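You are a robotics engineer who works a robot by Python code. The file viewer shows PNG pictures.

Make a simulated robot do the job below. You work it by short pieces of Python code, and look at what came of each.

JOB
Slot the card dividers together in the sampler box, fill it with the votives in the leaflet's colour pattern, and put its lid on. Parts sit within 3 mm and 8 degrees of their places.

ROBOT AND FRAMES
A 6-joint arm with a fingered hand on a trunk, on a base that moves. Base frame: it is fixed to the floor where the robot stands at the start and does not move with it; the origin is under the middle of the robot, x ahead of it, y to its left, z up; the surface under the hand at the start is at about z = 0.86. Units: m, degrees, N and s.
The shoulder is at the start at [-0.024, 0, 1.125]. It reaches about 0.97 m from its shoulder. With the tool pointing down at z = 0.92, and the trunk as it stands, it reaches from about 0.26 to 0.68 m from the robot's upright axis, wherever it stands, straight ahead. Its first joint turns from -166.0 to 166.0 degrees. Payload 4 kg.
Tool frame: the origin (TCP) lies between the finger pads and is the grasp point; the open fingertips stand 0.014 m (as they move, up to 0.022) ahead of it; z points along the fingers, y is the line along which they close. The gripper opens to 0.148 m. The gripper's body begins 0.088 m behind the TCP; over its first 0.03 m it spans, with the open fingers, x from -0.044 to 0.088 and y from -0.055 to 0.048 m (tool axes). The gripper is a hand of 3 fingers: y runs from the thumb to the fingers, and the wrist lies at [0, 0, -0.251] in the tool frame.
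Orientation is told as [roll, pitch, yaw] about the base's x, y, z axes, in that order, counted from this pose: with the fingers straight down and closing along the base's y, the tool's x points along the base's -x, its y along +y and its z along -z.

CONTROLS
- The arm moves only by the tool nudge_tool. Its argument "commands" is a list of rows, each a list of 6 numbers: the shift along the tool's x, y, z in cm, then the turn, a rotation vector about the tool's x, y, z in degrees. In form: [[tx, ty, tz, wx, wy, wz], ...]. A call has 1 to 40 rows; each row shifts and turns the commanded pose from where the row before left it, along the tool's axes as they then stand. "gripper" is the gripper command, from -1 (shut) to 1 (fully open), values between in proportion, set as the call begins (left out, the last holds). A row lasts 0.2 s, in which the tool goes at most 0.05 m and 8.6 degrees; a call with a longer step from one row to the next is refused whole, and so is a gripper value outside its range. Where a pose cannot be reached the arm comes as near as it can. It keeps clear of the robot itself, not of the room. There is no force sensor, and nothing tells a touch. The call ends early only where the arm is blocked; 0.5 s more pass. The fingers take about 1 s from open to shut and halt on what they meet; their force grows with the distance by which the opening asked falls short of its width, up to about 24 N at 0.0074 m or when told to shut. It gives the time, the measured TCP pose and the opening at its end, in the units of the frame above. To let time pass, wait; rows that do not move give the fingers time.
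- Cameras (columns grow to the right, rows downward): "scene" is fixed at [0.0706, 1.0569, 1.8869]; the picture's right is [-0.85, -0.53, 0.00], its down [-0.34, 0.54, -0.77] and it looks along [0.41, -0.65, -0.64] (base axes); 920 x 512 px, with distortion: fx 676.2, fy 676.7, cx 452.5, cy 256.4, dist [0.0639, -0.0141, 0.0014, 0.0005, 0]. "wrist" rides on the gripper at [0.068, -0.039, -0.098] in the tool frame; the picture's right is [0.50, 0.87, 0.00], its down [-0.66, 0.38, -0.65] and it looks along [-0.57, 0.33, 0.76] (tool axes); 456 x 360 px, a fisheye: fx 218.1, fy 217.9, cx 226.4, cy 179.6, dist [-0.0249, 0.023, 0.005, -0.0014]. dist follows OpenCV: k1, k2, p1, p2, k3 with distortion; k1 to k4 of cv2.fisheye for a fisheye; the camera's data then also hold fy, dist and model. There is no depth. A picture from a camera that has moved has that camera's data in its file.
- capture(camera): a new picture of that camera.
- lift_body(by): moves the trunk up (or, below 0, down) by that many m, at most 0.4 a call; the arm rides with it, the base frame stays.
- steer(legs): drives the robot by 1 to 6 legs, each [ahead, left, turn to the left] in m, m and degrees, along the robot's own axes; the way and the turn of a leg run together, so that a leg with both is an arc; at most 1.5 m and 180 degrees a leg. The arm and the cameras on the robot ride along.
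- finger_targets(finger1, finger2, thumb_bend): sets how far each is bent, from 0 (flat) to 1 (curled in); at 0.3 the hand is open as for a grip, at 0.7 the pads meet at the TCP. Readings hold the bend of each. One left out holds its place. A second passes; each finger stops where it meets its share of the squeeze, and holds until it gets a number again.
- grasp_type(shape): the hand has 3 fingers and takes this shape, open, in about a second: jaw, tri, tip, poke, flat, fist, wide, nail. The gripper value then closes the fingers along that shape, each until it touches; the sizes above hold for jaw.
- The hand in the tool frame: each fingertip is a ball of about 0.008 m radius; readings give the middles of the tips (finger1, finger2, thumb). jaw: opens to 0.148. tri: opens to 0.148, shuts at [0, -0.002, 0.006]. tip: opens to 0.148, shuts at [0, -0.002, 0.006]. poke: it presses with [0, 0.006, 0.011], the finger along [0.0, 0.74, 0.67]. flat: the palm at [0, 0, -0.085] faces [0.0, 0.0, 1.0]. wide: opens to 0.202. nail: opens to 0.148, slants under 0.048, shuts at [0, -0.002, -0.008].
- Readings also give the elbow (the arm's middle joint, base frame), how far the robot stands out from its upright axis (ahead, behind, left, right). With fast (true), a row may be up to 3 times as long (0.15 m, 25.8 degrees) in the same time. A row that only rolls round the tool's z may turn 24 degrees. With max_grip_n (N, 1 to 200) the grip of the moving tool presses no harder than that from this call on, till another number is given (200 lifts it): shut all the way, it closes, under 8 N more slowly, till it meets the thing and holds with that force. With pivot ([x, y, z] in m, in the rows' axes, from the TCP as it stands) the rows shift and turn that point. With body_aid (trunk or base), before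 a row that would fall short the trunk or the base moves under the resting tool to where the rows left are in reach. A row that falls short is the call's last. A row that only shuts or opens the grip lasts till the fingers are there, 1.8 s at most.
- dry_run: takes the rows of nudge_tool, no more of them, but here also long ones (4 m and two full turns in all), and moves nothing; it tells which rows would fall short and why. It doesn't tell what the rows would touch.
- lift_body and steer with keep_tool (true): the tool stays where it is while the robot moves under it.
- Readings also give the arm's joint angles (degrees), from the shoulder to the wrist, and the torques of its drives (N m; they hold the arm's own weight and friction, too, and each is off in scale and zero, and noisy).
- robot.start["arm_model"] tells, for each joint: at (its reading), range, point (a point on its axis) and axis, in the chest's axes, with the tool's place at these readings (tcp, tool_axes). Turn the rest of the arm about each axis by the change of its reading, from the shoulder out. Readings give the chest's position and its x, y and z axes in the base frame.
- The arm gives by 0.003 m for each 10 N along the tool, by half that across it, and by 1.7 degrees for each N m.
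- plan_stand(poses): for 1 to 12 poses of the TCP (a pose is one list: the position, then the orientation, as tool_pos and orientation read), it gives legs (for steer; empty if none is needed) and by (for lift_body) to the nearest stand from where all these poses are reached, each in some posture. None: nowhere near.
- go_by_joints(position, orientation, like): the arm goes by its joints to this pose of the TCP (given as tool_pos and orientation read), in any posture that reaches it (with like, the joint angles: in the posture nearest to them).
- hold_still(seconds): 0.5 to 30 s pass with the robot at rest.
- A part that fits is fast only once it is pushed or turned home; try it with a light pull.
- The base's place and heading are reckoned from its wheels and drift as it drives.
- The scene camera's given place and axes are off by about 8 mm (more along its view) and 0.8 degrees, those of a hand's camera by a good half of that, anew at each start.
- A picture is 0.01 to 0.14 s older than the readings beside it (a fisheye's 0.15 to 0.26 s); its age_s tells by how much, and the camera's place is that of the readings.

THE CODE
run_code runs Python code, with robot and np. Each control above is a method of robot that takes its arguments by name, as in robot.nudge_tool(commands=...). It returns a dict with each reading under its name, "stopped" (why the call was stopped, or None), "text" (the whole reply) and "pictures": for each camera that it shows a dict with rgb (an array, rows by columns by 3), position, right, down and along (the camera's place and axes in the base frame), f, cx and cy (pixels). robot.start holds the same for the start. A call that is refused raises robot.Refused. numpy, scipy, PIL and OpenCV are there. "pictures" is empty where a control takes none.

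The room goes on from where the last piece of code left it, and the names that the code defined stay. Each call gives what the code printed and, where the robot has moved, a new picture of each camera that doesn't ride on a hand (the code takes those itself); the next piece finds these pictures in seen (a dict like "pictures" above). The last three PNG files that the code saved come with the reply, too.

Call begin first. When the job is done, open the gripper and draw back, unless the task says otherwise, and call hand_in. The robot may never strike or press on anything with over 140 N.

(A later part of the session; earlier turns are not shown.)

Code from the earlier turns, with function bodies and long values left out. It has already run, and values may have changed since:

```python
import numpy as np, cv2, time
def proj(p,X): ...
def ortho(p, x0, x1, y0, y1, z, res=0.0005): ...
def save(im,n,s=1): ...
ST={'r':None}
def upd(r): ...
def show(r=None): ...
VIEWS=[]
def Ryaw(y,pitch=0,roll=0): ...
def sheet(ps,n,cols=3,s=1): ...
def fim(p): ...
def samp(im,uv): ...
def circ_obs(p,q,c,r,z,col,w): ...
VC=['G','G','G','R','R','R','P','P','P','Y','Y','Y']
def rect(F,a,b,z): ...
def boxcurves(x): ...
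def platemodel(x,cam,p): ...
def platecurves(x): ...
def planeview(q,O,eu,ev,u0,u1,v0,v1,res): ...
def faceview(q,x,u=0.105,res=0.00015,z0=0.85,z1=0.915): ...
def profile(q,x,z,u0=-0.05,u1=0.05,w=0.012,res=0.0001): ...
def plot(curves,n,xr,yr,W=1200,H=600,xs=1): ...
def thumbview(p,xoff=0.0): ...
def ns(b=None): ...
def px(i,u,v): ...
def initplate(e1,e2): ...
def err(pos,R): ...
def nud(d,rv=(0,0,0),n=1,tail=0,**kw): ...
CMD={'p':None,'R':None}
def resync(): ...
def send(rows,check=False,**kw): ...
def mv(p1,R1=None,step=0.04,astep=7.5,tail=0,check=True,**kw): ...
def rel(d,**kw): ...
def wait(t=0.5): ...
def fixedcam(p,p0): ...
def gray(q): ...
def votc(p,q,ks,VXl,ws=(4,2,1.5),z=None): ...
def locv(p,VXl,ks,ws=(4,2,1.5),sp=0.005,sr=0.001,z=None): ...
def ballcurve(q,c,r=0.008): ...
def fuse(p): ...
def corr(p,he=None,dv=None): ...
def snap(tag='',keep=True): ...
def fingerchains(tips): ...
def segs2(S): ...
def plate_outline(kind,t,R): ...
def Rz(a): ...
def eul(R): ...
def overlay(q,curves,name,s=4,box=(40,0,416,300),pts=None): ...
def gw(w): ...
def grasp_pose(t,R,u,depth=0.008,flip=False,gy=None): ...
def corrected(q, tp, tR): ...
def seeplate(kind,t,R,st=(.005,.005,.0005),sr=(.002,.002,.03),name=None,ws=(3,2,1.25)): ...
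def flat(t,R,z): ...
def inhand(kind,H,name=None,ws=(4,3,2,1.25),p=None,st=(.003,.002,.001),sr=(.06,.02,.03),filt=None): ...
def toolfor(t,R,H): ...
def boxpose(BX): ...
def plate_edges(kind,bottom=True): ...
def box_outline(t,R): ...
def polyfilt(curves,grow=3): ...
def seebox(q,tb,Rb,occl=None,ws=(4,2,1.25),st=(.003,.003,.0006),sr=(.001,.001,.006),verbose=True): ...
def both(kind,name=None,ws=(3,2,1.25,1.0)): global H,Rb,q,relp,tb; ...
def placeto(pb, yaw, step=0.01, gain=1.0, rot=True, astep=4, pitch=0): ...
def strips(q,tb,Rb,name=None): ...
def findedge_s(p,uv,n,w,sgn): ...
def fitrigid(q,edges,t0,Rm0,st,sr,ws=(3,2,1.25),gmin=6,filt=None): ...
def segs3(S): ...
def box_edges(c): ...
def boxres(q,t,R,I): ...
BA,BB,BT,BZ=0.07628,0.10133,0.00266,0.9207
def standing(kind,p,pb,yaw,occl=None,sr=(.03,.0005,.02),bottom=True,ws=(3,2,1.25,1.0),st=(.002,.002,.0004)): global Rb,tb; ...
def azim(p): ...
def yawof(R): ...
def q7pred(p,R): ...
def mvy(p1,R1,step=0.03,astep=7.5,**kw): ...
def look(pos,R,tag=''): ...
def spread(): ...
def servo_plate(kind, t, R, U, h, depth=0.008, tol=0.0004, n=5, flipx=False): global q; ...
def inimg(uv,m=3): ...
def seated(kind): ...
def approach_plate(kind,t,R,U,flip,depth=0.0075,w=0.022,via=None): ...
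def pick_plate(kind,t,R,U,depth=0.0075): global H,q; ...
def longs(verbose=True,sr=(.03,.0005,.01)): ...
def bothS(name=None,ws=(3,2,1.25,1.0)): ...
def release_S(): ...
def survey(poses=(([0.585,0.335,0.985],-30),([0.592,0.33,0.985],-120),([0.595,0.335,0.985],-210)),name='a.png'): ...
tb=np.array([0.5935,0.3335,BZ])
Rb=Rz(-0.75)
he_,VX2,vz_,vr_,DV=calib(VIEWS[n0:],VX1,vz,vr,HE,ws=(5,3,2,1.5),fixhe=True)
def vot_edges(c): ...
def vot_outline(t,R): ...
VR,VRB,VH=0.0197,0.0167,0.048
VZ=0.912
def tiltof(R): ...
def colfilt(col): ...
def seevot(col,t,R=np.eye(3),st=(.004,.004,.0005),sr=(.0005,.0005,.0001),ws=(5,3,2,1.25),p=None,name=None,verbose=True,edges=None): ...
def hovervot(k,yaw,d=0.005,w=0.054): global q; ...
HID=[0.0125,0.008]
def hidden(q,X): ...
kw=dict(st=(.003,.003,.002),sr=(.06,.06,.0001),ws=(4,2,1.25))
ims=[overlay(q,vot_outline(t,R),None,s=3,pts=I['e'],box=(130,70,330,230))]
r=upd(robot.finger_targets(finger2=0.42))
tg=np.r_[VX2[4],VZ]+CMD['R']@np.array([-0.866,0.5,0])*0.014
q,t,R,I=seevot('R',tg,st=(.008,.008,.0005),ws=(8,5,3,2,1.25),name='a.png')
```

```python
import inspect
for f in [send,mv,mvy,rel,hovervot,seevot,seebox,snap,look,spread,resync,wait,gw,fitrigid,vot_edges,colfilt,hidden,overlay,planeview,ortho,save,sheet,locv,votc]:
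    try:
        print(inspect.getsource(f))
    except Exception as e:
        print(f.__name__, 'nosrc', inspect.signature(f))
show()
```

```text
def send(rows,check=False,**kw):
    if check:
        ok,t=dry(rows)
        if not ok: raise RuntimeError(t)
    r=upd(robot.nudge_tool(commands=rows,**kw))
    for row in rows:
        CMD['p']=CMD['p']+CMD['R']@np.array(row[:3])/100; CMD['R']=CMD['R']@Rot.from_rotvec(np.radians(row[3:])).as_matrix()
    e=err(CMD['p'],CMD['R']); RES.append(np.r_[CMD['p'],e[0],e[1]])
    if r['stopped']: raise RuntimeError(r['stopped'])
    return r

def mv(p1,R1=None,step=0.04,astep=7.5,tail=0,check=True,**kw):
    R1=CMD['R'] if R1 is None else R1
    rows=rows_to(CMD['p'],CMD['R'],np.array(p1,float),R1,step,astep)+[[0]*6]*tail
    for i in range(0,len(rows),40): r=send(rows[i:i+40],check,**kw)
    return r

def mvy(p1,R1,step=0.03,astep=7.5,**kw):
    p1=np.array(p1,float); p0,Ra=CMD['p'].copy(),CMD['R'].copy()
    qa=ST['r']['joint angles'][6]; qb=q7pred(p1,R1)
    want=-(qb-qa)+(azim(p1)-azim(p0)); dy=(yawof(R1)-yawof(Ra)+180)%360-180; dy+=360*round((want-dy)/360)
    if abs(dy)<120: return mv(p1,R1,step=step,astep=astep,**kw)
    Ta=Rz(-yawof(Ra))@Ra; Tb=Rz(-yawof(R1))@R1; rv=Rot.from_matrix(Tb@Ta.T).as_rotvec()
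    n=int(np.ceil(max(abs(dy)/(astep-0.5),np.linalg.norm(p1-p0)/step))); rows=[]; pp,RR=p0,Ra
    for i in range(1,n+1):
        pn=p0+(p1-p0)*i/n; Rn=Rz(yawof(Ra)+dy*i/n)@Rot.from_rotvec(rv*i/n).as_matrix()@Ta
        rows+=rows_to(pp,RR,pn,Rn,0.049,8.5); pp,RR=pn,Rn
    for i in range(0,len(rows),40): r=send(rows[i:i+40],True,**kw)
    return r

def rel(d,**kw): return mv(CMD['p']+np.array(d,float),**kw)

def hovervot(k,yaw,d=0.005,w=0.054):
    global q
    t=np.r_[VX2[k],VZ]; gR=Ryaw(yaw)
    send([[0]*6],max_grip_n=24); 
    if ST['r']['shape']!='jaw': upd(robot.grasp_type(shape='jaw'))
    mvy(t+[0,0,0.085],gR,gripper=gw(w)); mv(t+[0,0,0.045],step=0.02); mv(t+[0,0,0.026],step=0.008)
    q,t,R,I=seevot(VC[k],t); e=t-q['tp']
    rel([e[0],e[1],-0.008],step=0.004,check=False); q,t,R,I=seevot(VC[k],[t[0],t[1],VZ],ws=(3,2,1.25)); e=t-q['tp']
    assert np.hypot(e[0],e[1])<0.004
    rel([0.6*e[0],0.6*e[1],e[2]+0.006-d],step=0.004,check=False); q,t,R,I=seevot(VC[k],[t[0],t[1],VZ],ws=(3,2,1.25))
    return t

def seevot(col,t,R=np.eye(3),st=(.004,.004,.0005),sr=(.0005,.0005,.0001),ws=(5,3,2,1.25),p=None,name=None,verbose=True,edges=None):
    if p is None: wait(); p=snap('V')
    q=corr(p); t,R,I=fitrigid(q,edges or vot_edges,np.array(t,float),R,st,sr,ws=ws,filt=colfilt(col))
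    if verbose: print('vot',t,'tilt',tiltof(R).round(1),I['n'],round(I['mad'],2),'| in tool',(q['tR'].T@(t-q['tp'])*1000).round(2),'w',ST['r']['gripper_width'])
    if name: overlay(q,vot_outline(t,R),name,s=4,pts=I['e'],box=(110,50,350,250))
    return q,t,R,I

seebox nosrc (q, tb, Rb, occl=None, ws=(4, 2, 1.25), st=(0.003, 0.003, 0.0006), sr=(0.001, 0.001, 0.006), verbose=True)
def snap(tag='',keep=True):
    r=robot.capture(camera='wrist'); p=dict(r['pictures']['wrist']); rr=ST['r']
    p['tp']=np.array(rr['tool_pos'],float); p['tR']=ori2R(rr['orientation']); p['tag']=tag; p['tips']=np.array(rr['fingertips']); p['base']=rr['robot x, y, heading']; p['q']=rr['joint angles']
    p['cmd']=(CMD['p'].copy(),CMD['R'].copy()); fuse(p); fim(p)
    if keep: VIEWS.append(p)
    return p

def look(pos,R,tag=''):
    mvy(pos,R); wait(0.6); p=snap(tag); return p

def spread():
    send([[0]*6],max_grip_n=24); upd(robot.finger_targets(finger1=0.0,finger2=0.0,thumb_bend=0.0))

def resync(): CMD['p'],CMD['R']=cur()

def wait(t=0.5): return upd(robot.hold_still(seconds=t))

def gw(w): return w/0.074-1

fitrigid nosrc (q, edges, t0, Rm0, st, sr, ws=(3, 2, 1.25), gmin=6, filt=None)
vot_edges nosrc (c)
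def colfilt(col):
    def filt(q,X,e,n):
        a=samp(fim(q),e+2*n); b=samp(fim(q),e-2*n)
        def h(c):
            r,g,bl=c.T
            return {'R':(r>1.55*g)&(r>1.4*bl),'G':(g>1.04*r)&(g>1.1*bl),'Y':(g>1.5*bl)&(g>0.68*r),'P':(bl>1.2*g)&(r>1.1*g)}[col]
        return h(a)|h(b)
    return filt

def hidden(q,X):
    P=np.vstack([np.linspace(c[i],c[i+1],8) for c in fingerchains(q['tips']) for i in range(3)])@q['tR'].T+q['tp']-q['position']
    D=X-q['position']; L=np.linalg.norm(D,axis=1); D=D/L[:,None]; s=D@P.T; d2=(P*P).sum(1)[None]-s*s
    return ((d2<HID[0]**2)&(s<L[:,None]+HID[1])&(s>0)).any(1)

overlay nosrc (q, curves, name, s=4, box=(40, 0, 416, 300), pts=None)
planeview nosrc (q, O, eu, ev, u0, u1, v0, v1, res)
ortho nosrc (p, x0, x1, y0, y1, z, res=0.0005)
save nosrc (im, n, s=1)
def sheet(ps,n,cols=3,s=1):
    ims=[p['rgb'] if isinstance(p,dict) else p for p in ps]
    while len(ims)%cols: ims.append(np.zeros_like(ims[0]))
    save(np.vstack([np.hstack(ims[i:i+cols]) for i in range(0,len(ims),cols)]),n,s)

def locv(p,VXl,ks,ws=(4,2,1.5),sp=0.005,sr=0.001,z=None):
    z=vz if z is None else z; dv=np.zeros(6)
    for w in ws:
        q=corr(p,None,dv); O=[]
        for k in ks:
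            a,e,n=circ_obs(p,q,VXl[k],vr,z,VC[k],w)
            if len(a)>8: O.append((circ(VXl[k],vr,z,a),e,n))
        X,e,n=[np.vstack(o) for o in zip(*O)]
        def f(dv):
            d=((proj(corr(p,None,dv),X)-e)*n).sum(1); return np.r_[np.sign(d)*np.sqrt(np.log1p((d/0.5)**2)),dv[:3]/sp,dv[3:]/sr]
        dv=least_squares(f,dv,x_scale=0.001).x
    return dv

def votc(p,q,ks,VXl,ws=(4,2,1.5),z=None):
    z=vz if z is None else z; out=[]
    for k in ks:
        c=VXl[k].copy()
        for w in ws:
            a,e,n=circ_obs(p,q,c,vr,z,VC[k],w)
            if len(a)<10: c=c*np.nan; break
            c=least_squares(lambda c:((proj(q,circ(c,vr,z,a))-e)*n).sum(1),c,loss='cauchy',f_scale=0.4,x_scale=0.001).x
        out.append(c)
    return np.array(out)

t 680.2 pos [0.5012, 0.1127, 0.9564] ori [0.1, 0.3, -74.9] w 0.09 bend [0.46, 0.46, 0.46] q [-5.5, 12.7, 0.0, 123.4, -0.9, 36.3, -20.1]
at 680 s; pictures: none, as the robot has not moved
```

```python
t=hovervot(4,-75)
send([[0]*6]*8,gripper=-1,max_grip_n=6)
q,t,R,I=seevot('R',t,name='a.png'); show()
print(ST['r']['fingertips'])
rel([0,0,0.012],step=0.004,check=False)
q,t,R,I=seevot('R',t+[0,0,0.012],st=(.004,.004,.002),sr=(.03,.03,.0001),name='b.png'); show()
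```

```text
vot [0.5107 0.104  0.9118] tilt [0. 0.] 56 0.24 | in tool [ 0.13  1.18 26.47] w 0.054
vot [0.5107 0.1042 0.9119] tilt [ 0. -0.] 55 0.38 | in tool [-0.15 -0.11 18.34] w 0.054
vot [0.5106 0.1037 0.9117] tilt [0. 0.] 54 0.25 | in tool [-0.06 -0.1   0.43] w 0.054
vot [0.5108 0.1034 0.9115] tilt [-0. -0.] 39 0.2 | in tool [-0.48  0.02  0.5 ] w 0.0378
t 689.9 pos [0.5111, 0.1042, 0.9121] ori [0.1, 0.2, -74.9] w 0.0378 bend [0.61, 0.61, 0.6] q [-4.3, 19.2, 0.0, 122.9, -0.8, 30.3, -21.4]
[[0.023, 0.0124, 0.005], [-0.0219, 0.0128, 0.0046], [-0.0004, -0.0255, 0.0053]]
vot [0.5115 0.1023 0.9213] tilt [ 0.5 -1.3] 47 0.19 | in tool [-2.74  1.94  3.22] w 0.0378
t 691.5 pos [0.5089, 0.1044, 0.9244] ori [0.1, 0.3, -74.9] w 0.0378 bend [0.61, 0.61, 0.6] q [-4.3, 17.6, 0.0, 122.7, -0.7, 32.1, -21.3]
at 691 s; pictures: scene, a.png, b.png
```

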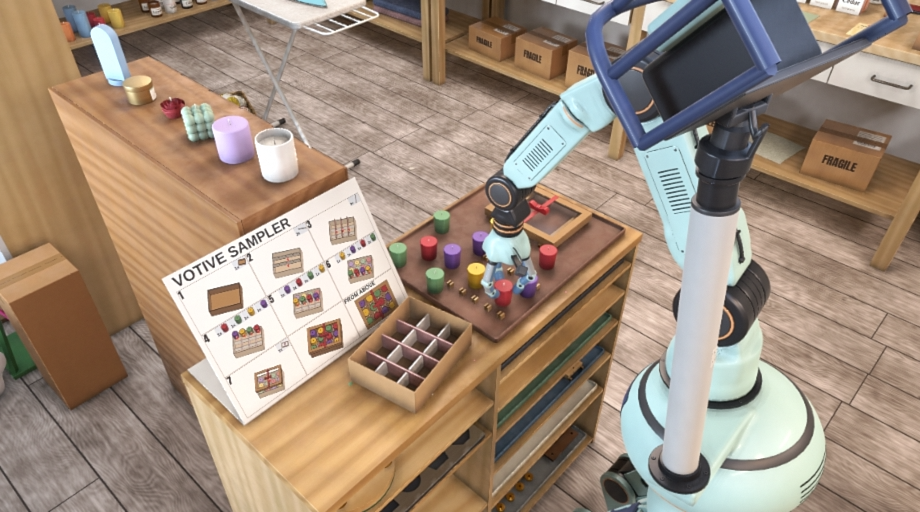

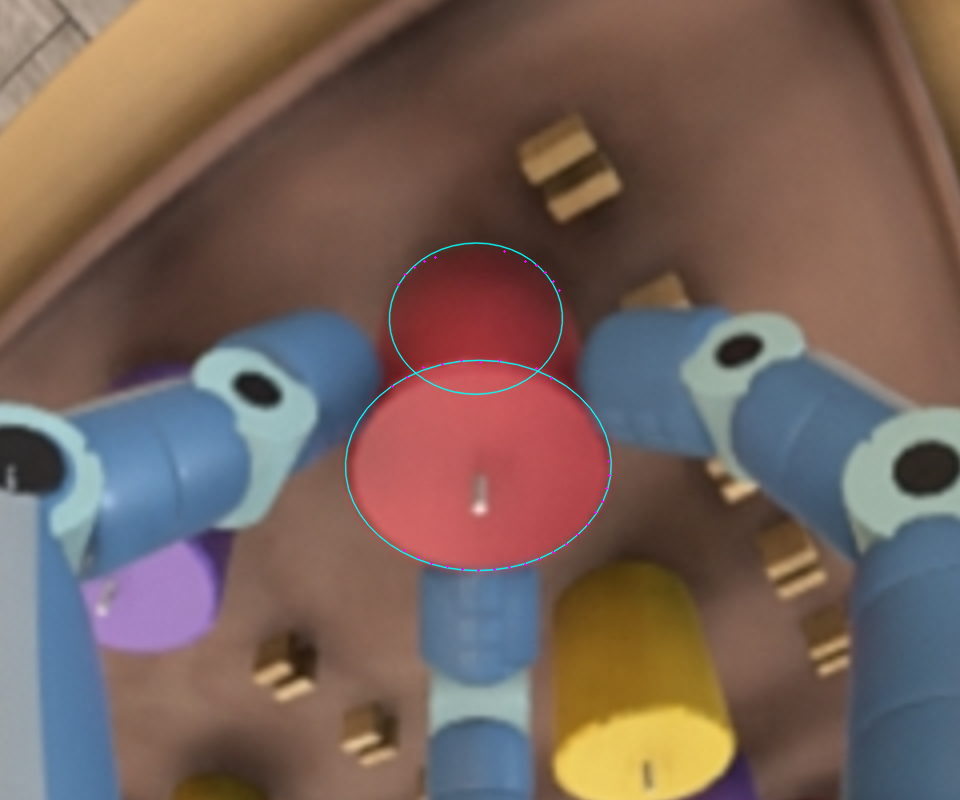

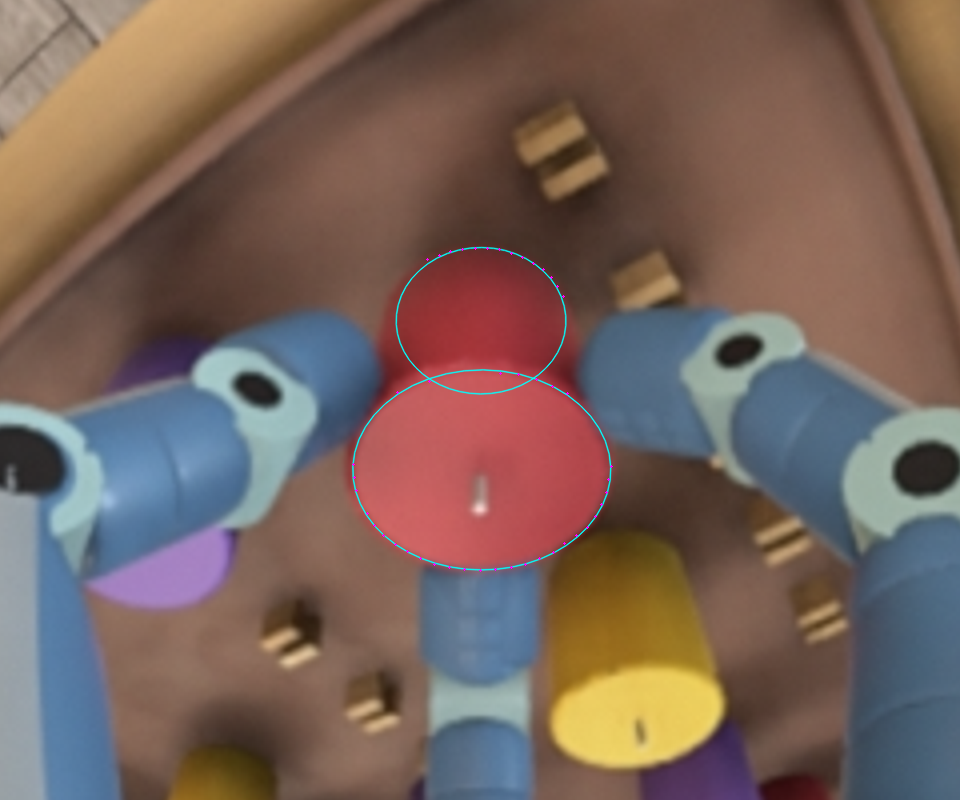

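```python
import dis
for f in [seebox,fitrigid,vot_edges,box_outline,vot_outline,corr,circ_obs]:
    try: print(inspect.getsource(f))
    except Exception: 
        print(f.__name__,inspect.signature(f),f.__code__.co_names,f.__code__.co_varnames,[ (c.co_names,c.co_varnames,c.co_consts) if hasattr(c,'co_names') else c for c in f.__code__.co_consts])
def cell(i,j): # i: 0 far..2 near ; j: 0 left..3 right
    return tb+Rb@np.array([0.05-0.05*i,0.075-0.05*j,0])
print(tb,eul(Rb))
rel([0,0,0.09],step=0.02)
c=cell(0,3); mv(c+[0,0,0.085],step=0.025)
wait(); p=snap('V'); save(p['rgb'],'a.png',3); show()
```

```text
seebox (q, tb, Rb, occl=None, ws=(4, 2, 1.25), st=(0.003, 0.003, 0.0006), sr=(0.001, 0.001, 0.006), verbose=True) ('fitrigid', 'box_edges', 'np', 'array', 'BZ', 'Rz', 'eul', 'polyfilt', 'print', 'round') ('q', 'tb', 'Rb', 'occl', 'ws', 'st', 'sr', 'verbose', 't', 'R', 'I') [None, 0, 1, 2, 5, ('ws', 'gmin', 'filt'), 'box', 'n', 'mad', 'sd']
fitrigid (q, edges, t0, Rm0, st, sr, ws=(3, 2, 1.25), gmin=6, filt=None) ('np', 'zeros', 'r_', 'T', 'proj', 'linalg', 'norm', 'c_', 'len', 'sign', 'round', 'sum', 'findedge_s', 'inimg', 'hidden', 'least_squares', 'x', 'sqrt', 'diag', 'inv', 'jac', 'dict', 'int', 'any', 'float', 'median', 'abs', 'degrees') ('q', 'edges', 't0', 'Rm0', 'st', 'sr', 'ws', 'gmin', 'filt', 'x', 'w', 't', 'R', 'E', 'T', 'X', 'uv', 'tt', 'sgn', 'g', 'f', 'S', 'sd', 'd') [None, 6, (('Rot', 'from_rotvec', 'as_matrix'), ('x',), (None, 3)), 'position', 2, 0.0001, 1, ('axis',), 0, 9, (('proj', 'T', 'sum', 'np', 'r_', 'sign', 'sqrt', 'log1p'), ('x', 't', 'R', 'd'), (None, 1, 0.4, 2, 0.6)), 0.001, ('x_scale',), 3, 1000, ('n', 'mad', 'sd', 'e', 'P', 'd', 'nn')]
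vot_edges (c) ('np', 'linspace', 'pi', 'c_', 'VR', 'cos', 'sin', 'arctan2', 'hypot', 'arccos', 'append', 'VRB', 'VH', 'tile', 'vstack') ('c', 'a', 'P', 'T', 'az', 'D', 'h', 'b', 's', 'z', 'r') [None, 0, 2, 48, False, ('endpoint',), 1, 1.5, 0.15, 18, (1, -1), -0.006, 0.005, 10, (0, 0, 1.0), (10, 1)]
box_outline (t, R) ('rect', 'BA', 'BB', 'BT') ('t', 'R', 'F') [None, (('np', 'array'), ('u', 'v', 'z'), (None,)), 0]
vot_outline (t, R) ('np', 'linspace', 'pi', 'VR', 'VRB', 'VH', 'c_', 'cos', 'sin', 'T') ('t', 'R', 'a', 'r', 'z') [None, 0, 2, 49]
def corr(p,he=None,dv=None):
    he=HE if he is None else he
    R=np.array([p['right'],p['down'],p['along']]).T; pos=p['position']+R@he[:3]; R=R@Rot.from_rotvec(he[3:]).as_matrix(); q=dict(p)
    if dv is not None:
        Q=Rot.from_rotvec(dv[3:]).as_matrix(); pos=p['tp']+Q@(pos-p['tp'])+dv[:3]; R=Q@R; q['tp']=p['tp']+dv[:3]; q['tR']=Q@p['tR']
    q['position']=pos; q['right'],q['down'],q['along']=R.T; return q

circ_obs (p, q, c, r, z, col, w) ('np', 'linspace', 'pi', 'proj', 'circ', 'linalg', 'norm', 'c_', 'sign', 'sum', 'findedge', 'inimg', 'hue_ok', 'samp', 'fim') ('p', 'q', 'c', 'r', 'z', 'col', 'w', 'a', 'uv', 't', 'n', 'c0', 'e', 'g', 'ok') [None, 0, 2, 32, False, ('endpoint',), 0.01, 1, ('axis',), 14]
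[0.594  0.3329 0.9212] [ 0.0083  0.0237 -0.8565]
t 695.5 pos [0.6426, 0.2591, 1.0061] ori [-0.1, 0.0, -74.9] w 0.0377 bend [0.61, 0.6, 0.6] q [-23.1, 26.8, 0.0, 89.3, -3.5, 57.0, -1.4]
at 696 s; pictures: scene, a.png
```

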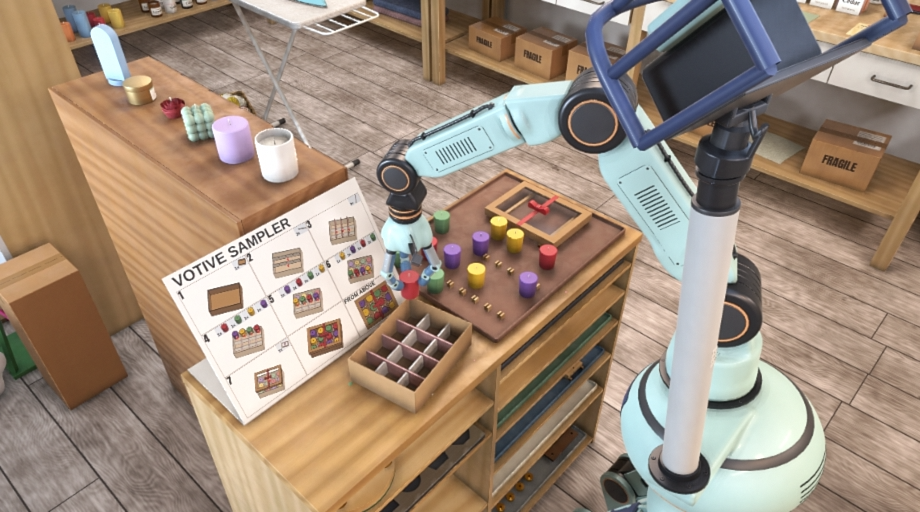

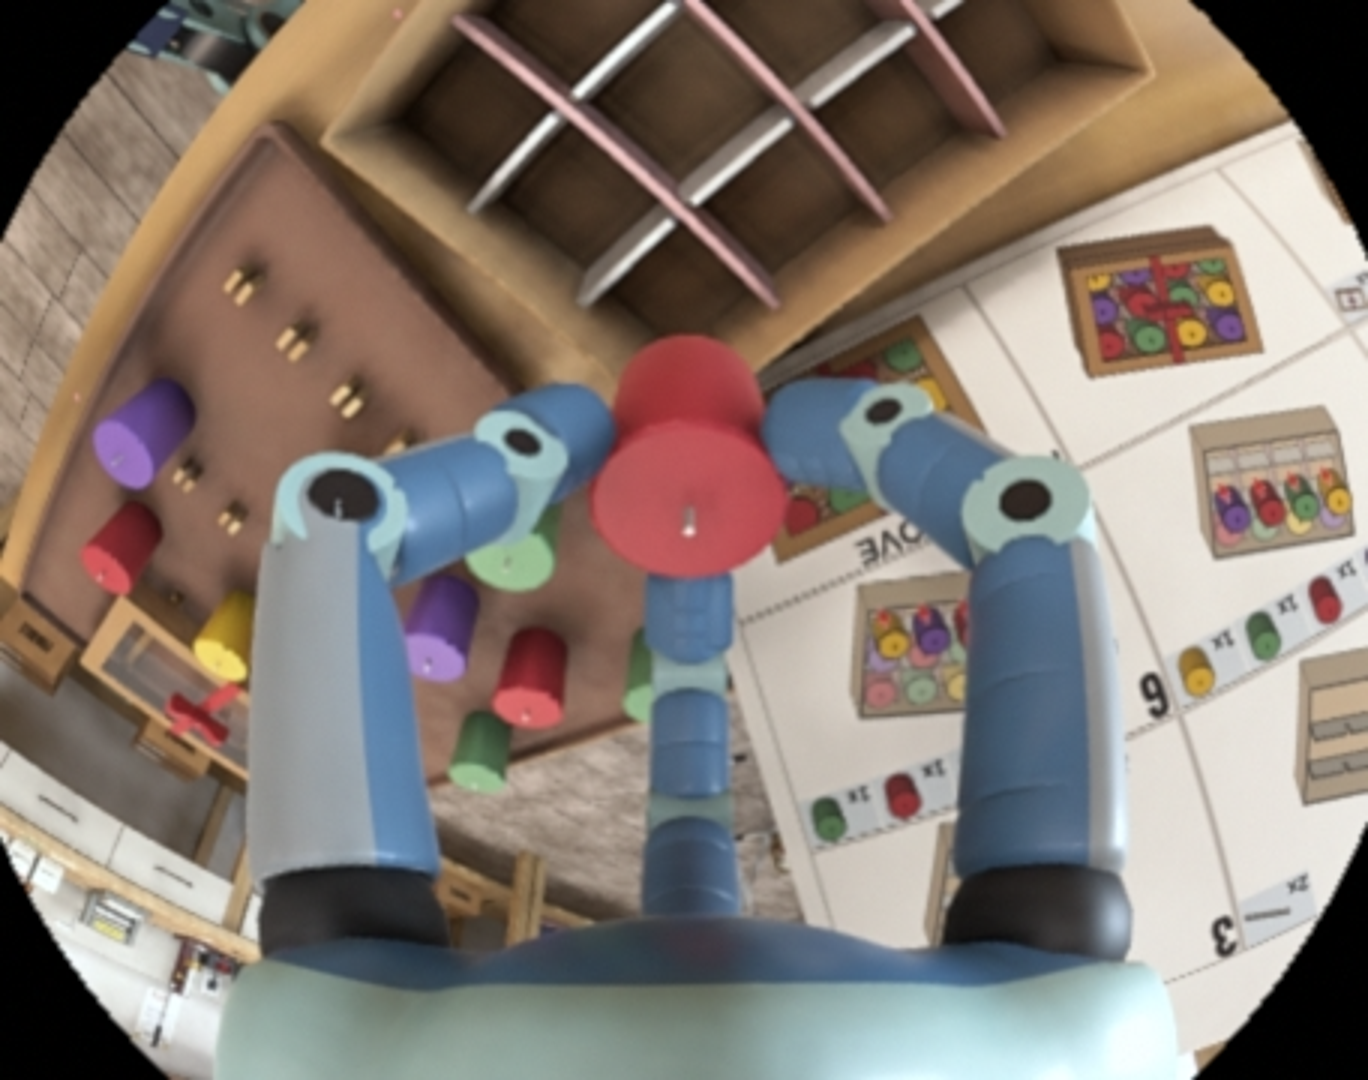

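```python
import cv2
PLACED={}
def votfilt(ts,m=3):
    def filt(q,X,e,n):
        ok=np.ones(len(e),bool)
        for t in ts:
            P=proj(q,np.vstack(vot_outline(t,np.eye(3)))).astype(np.float32); h=cv2.convexHull(P)
            ok&=np.array([cv2.pointPolygonTest(h,(float(a),float(b)),True)<-m for a,b in e])
        return ok
    return filt
def boxfit(q,held=None,ws=(4,2,1.25),name=None,st=(0.003,0.003,0.0006),t0=None):
    ts=list(PLACED.values())+([held] if held is not None else [])
    t0=tb if t0 is None else t0
    t,R,I=fitrigid(q,box_edges,np.array([t0[0],t0[1],BZ]),Rz(eul(Rb)[2]),st,(0.001,0.001,0.006),ws=ws,gmin=5,filt=votfilt(ts))
    print('box',t,eul(R).round(2),I['n'],round(I['mad'],2),np.round(I['sd'],2))
    if name: overlay(q,box_outline(t,R),name,s=3,pts=I['e'],box=(0,0,456,300))
    return t,R,I
q=corr(p); vt=q['tp']+q['tR']@np.array([-0.0005,0,0.0005])
t1,R1,I=boxfit(q,vt,name='a.png')
```

```text
() ('curves', 'grow', 'filt') [None, (('np', 'zeros', 'uint8', 'cv2', 'fillPoly', 'round', 'proj', 'astype', 'int32', 'dilate', 'ones', 'clip', 'int'), ('q', 'X', 'e', 'n', 'm', 'C', 'i'), (None, (360, 456), 1, 2, 0, 455, 359))]
('BA', 'BB', 'BT', 'append', 'abs', 'segs3') ('c', 'S', 'a', 'b', 't', 's') [None, (1, -1), 0, 0.004, 0.02, 0.008, 36, 1, 28]
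box [0.5924 0.332  0.9203] [ 0.01 -0.   -0.94] 109 0.28 [0.15 0.18 0.29 0.06 0.06 0.1 ]
at 696 s; pictures: a.png
```

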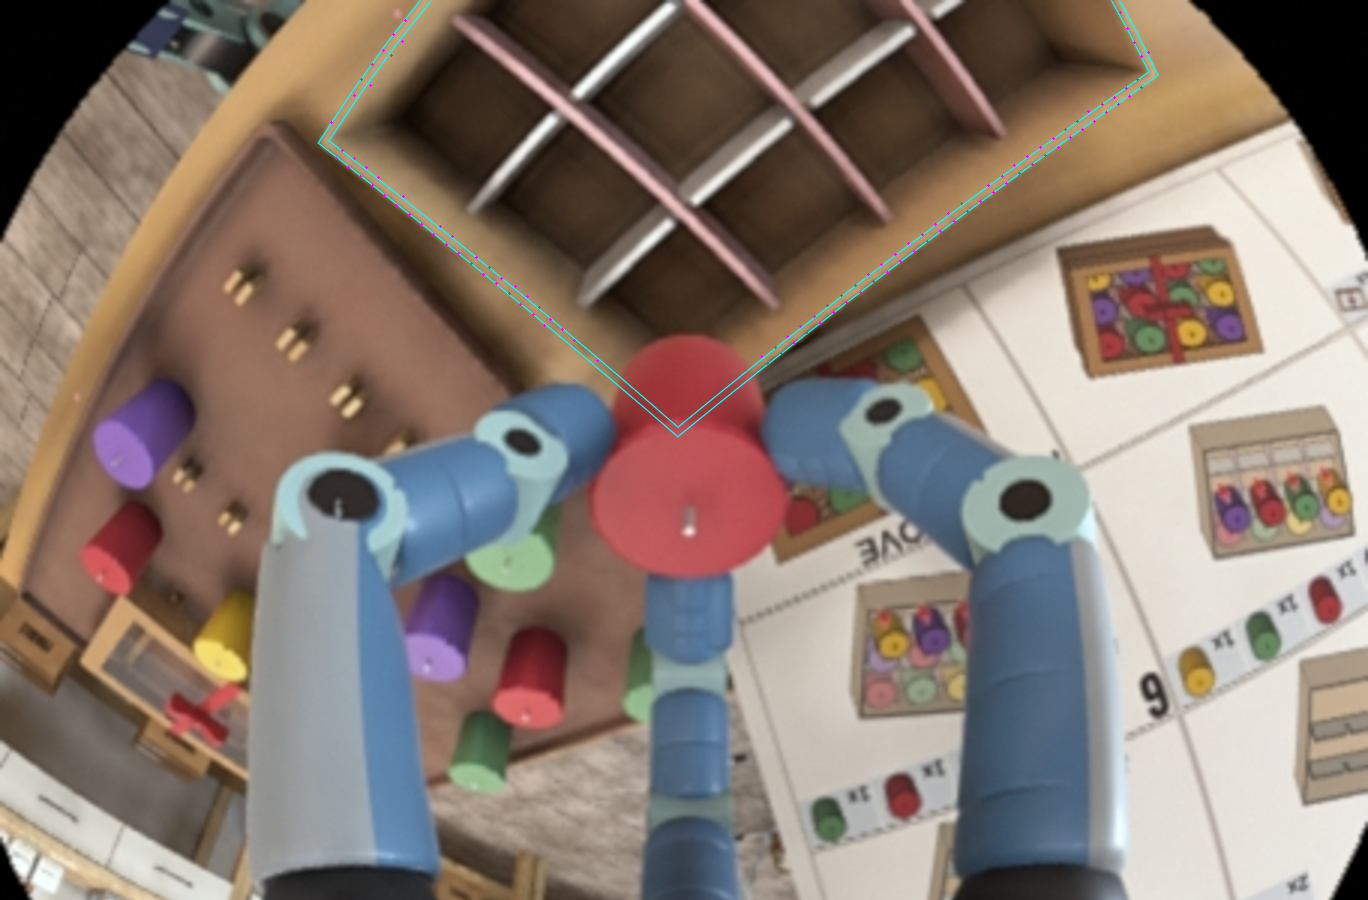

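```python
tb,Rb=np.r_[t1[:2],BZ],Rz(eul(R1)[2])
VIN=np.array([-0.0005,0,0.0005])
def cellb(i,j): return np.array([0.05-0.05*i,0.075-0.05*j,0])
def where(i,j,name=None,ws=(4,2,1.25)):
    global q,TB1
    wait(); q=corr(snap('P')); vt=q['tp']+q['tR']@VIN
    t,R,I=boxfit(q,vt,name=name,ws=ws); TB1=(t,R)
    b=R.T@(vt-t)-cellb(i,j); print('  votive top in cell',(b*1000).round(1),'ori',ST['r']['orientation'],'w',ST['r']['gripper_width'])
    return b
def stepto(b,h,g=0.8,step=0.008):
    d=Rb@np.array([-g*b[0],-g*b[1],h-b[2]]); rel(d,step=step,check=False)
b=where(0,3); stepto(b,0.052,1,0.015)
b=where(0,3); stepto(b,0.03)
b=where(0,3,'a.png'); stepto(b,0.019,0.7,0.005)
b=where(0,3,'b.png')
```

```text
box [0.5923 0.332  0.9204] [ 0.02 -0.   -0.95] 106 0.22 [0.16 0.17 0.29 0.06 0.06 0.1 ]
  votive top in cell [ 1.4  2.  86.1] ori [-0.1, 0.0, -74.9] w 0.0376
box [0.5928 0.3319 0.9204] [ 0.01 -0.   -1.14] 95 0.11 [0.13 0.2  0.26 0.06 0.06 0.1 ]
  votive top in cell [-0.1 -0.9 52.5] ori [-0.1, 0.0, -74.9] w 0.0376
box [0.593  0.3302 0.9201] [ 0.01 -0.   -1.14] 83 0.13 [0.13 0.22 0.24 0.06 0.06 0.12]
  votive top in cell [-0.6  0.  29.4] ori [-0.1, 0.0, -74.9] w 0.0376
box [0.5936 0.331  0.92  ] [ 0.01 -0.   -1.13] 74 0.16 [0.14 0.24 0.24 0.06 0.06 0.13]
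  votive top in cell [-0.5  0.1 18.7] ori [-0.1, 0.0, -74.9] w 0.0374
at 700 s; pictures: scene, a.png, b.png
```

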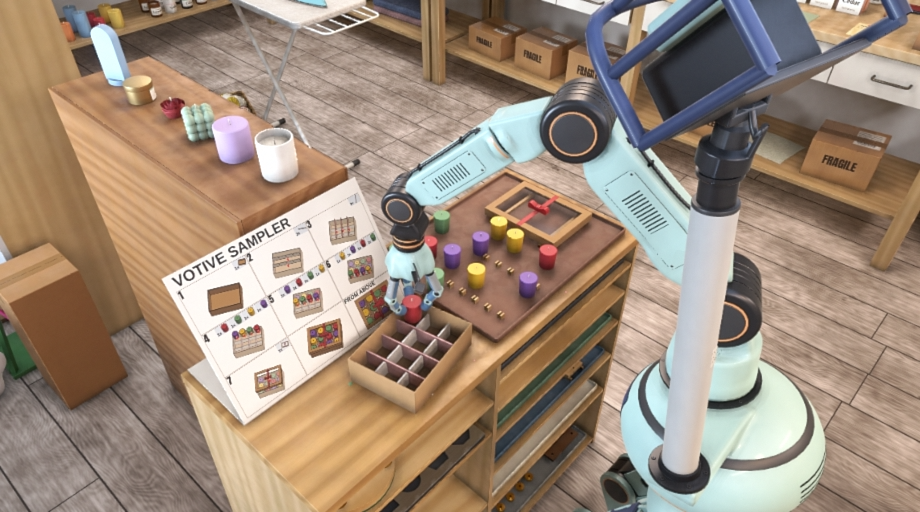

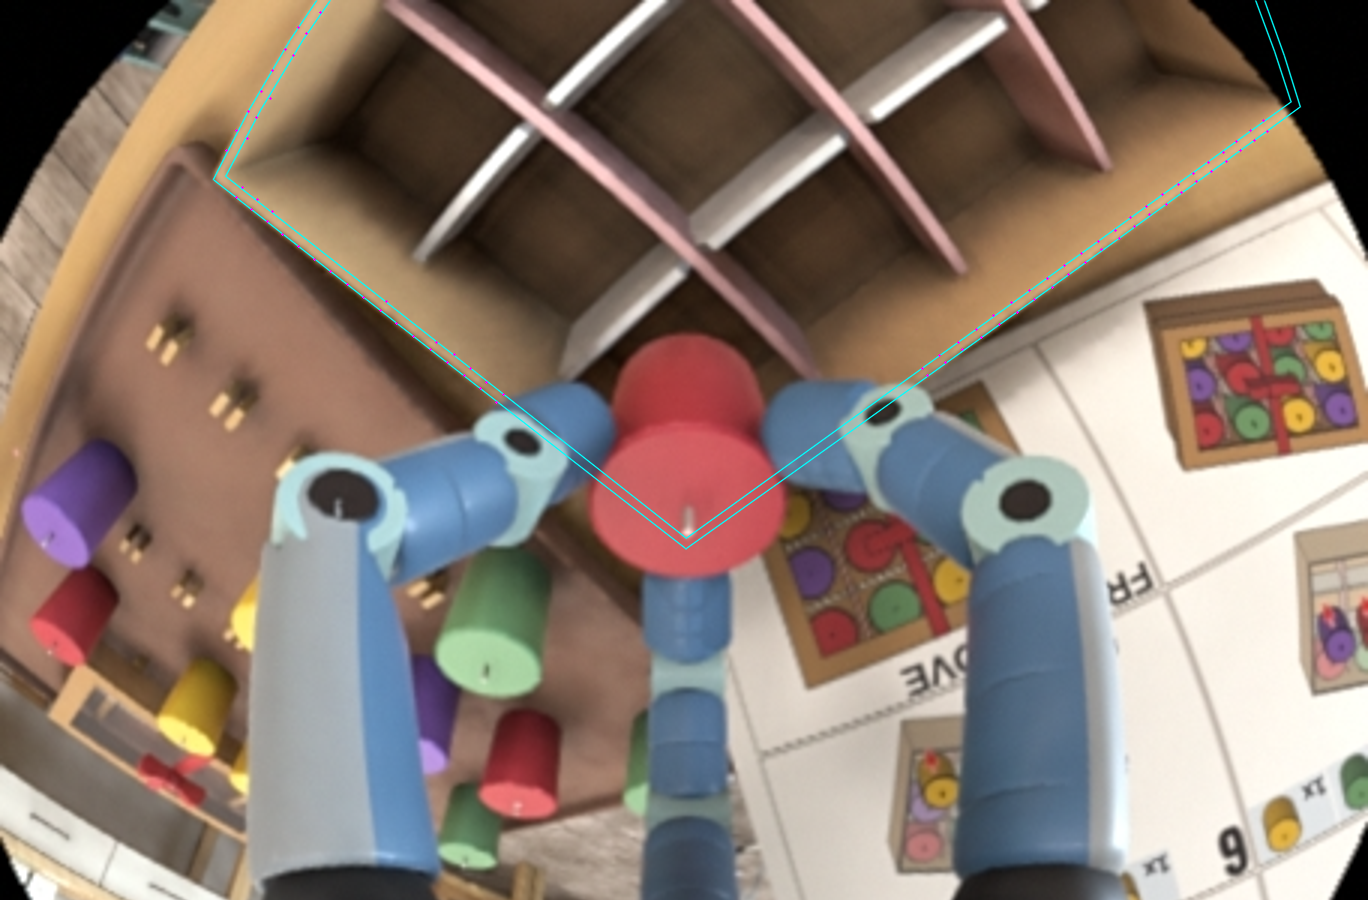

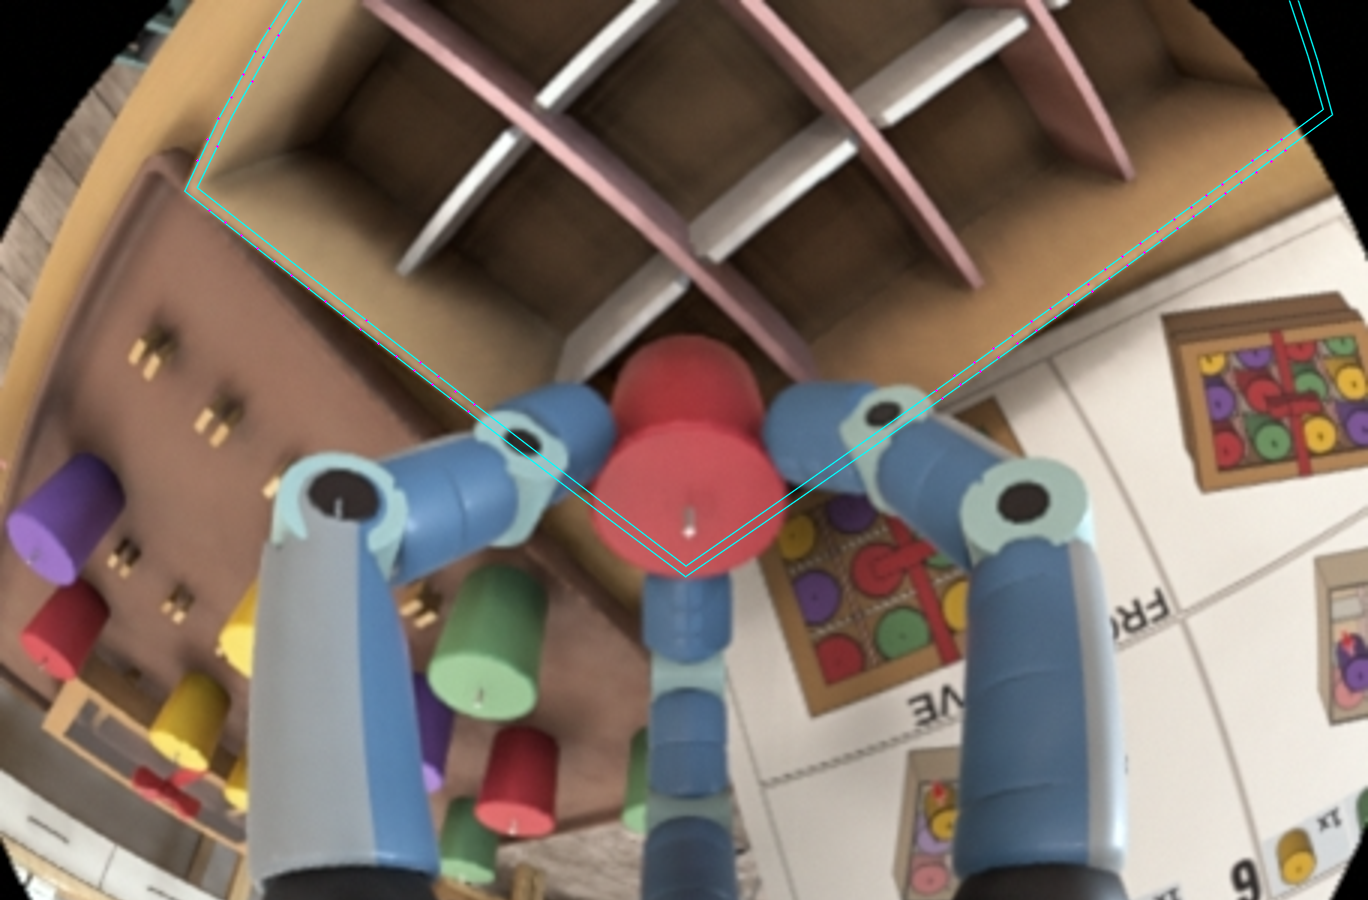

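```python
stepto(b,0.0135,0.6,0.003)
b=where(0,3)
q0,t,R,I=seevot('R',q['tp']+q['tR']@VIN,st=(.002,.002,.0015),ws=(2,1.25),p=VIEWS[-1])
send([[0]*6]*4,gripper=gw(0.05))
def landed(col,i,j,name=None,p=None):
    global q
    if p is None: wait(); p=snap('L')
    q=corr(p); g=TB1[0]+TB1[1]@cellb(i,j)+[0,0,-0.0115]
    t,R,I=boxfit(q,g,ws=(3,2,1.25))
    g=t+R@cellb(i,j)+[0,0,-0.0115]
    tv,Rv,Iv=fitrigid(q,top_edges,g,np.eye(3),(.004,.004,.0007),(.0005,.0005,.0001),ws=(5,3,2,1.25),filt=colfilt(col))
    b=R.T@(tv-t)-cellb(i,j); print('  LANDED',col,(i,j),(b*1000).round(1),Iv['n'],round(Iv['mad'],2),np.round(Iv['sd'][:3],2))
    if name: overlay(q,vot_outline(tv,Rv)[:1]+box_outline(t,R),name,s=4,pts=Iv['e'],box=(110,30,350,230))
    return tv,b
def top_edges(c):
    a=np.linspace(0,2*np.pi,48,endpoint=False)
    return np.c_[VR*np.cos(a),VR*np.sin(a),0*a],np.c_[-np.sin(a),np.cos(a),0*a]
print([x.shape for x in vot_edges(np.array([0.05,0.05,0.1]))])
tv,b=landed('R',0,3,'a.png'); show()
```

```text
box [0.5942 0.3311 0.92  ] [ 0.   -0.01 -1.02] 76 0.15 [0.14 0.24 0.23 0.06 0.06 0.13]
  votive top in cell [-0.6 -0.5 13.1] ori [-0.1, 0.0, -74.9] w 0.0377
vot [0.6426 0.2544 0.9324] tilt [-0.  0.] 44 0.23 | in tool [-0.96  0.24  1.19] w 0.0377
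[(86, 3), (86, 3)]
box [0.5946 0.3322 0.9208] [-0.   -0.   -0.77] 51 0.15 [0.46 0.75 0.59 0.06 0.06 0.11]
  LANDED R (0, 3) [ -0.9   1.4 -11.3] 9 0.15 [0.71 0.33 0.63]
t 703.8 pos [0.641, 0.2559, 0.9351] ori [-0.1, -0.1, -74.9] w 0.0512 bend [0.57, 0.56, 0.56] q [-22.5, 32.3, 0.0, 93.1, -4.0, 47.7, -1.3]
at 704 s; pictures: scene, a.png
```

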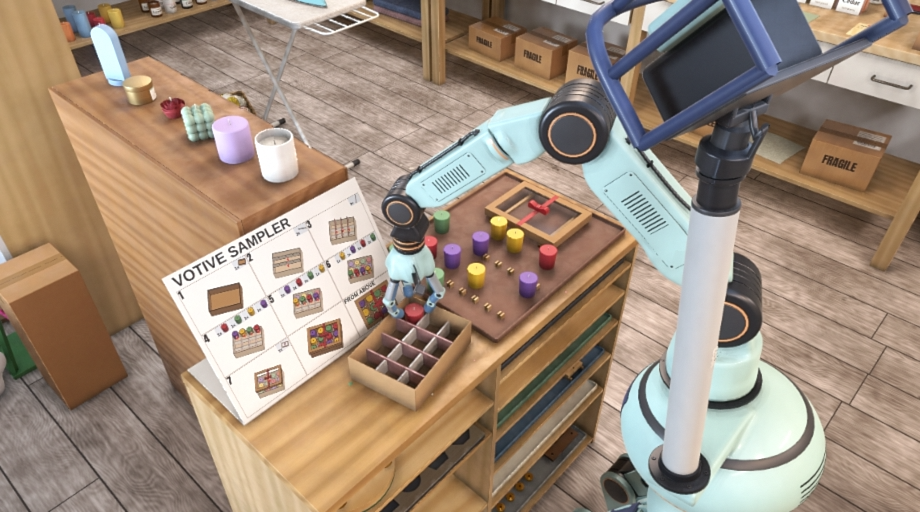

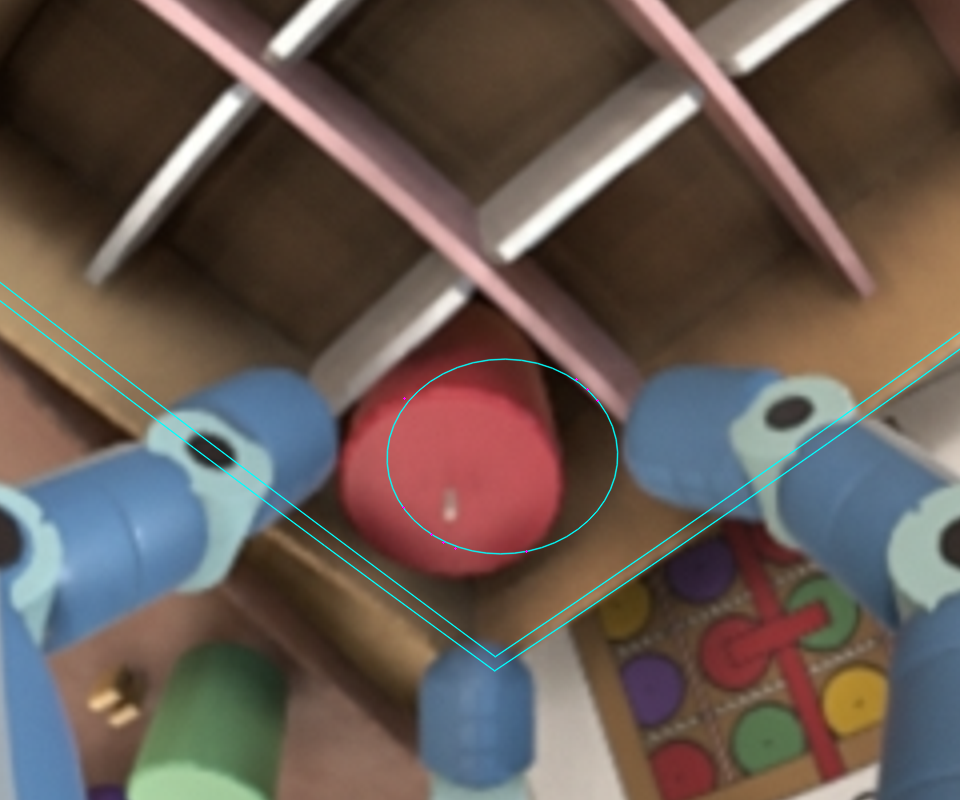

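```python
p0=VIEWS[-1]; pm=VIEWS[-2]
rel([0,0,0.035],step=0.01,check=False); wait(); p1=snap('L')
def crop(p,box,s):
    return cv2.resize(p['rgb'][box[1]:box[3],box[0]:box[2]],None,fx=s,fy=s,interpolation=cv2.INTER_CUBIC)
sheet([crop(x,(60,0,400,230),2.5) for x in (pm,p0,p1)],'a.png',2)
spread(); p2=look(cell(0,3)+[-0.02,0.02,0.06],Ryaw(-75),'L'); save(p2['rgb'],'b.png',3)
```

```text
at 709 s; pictures: scene, a.png, b.png
```

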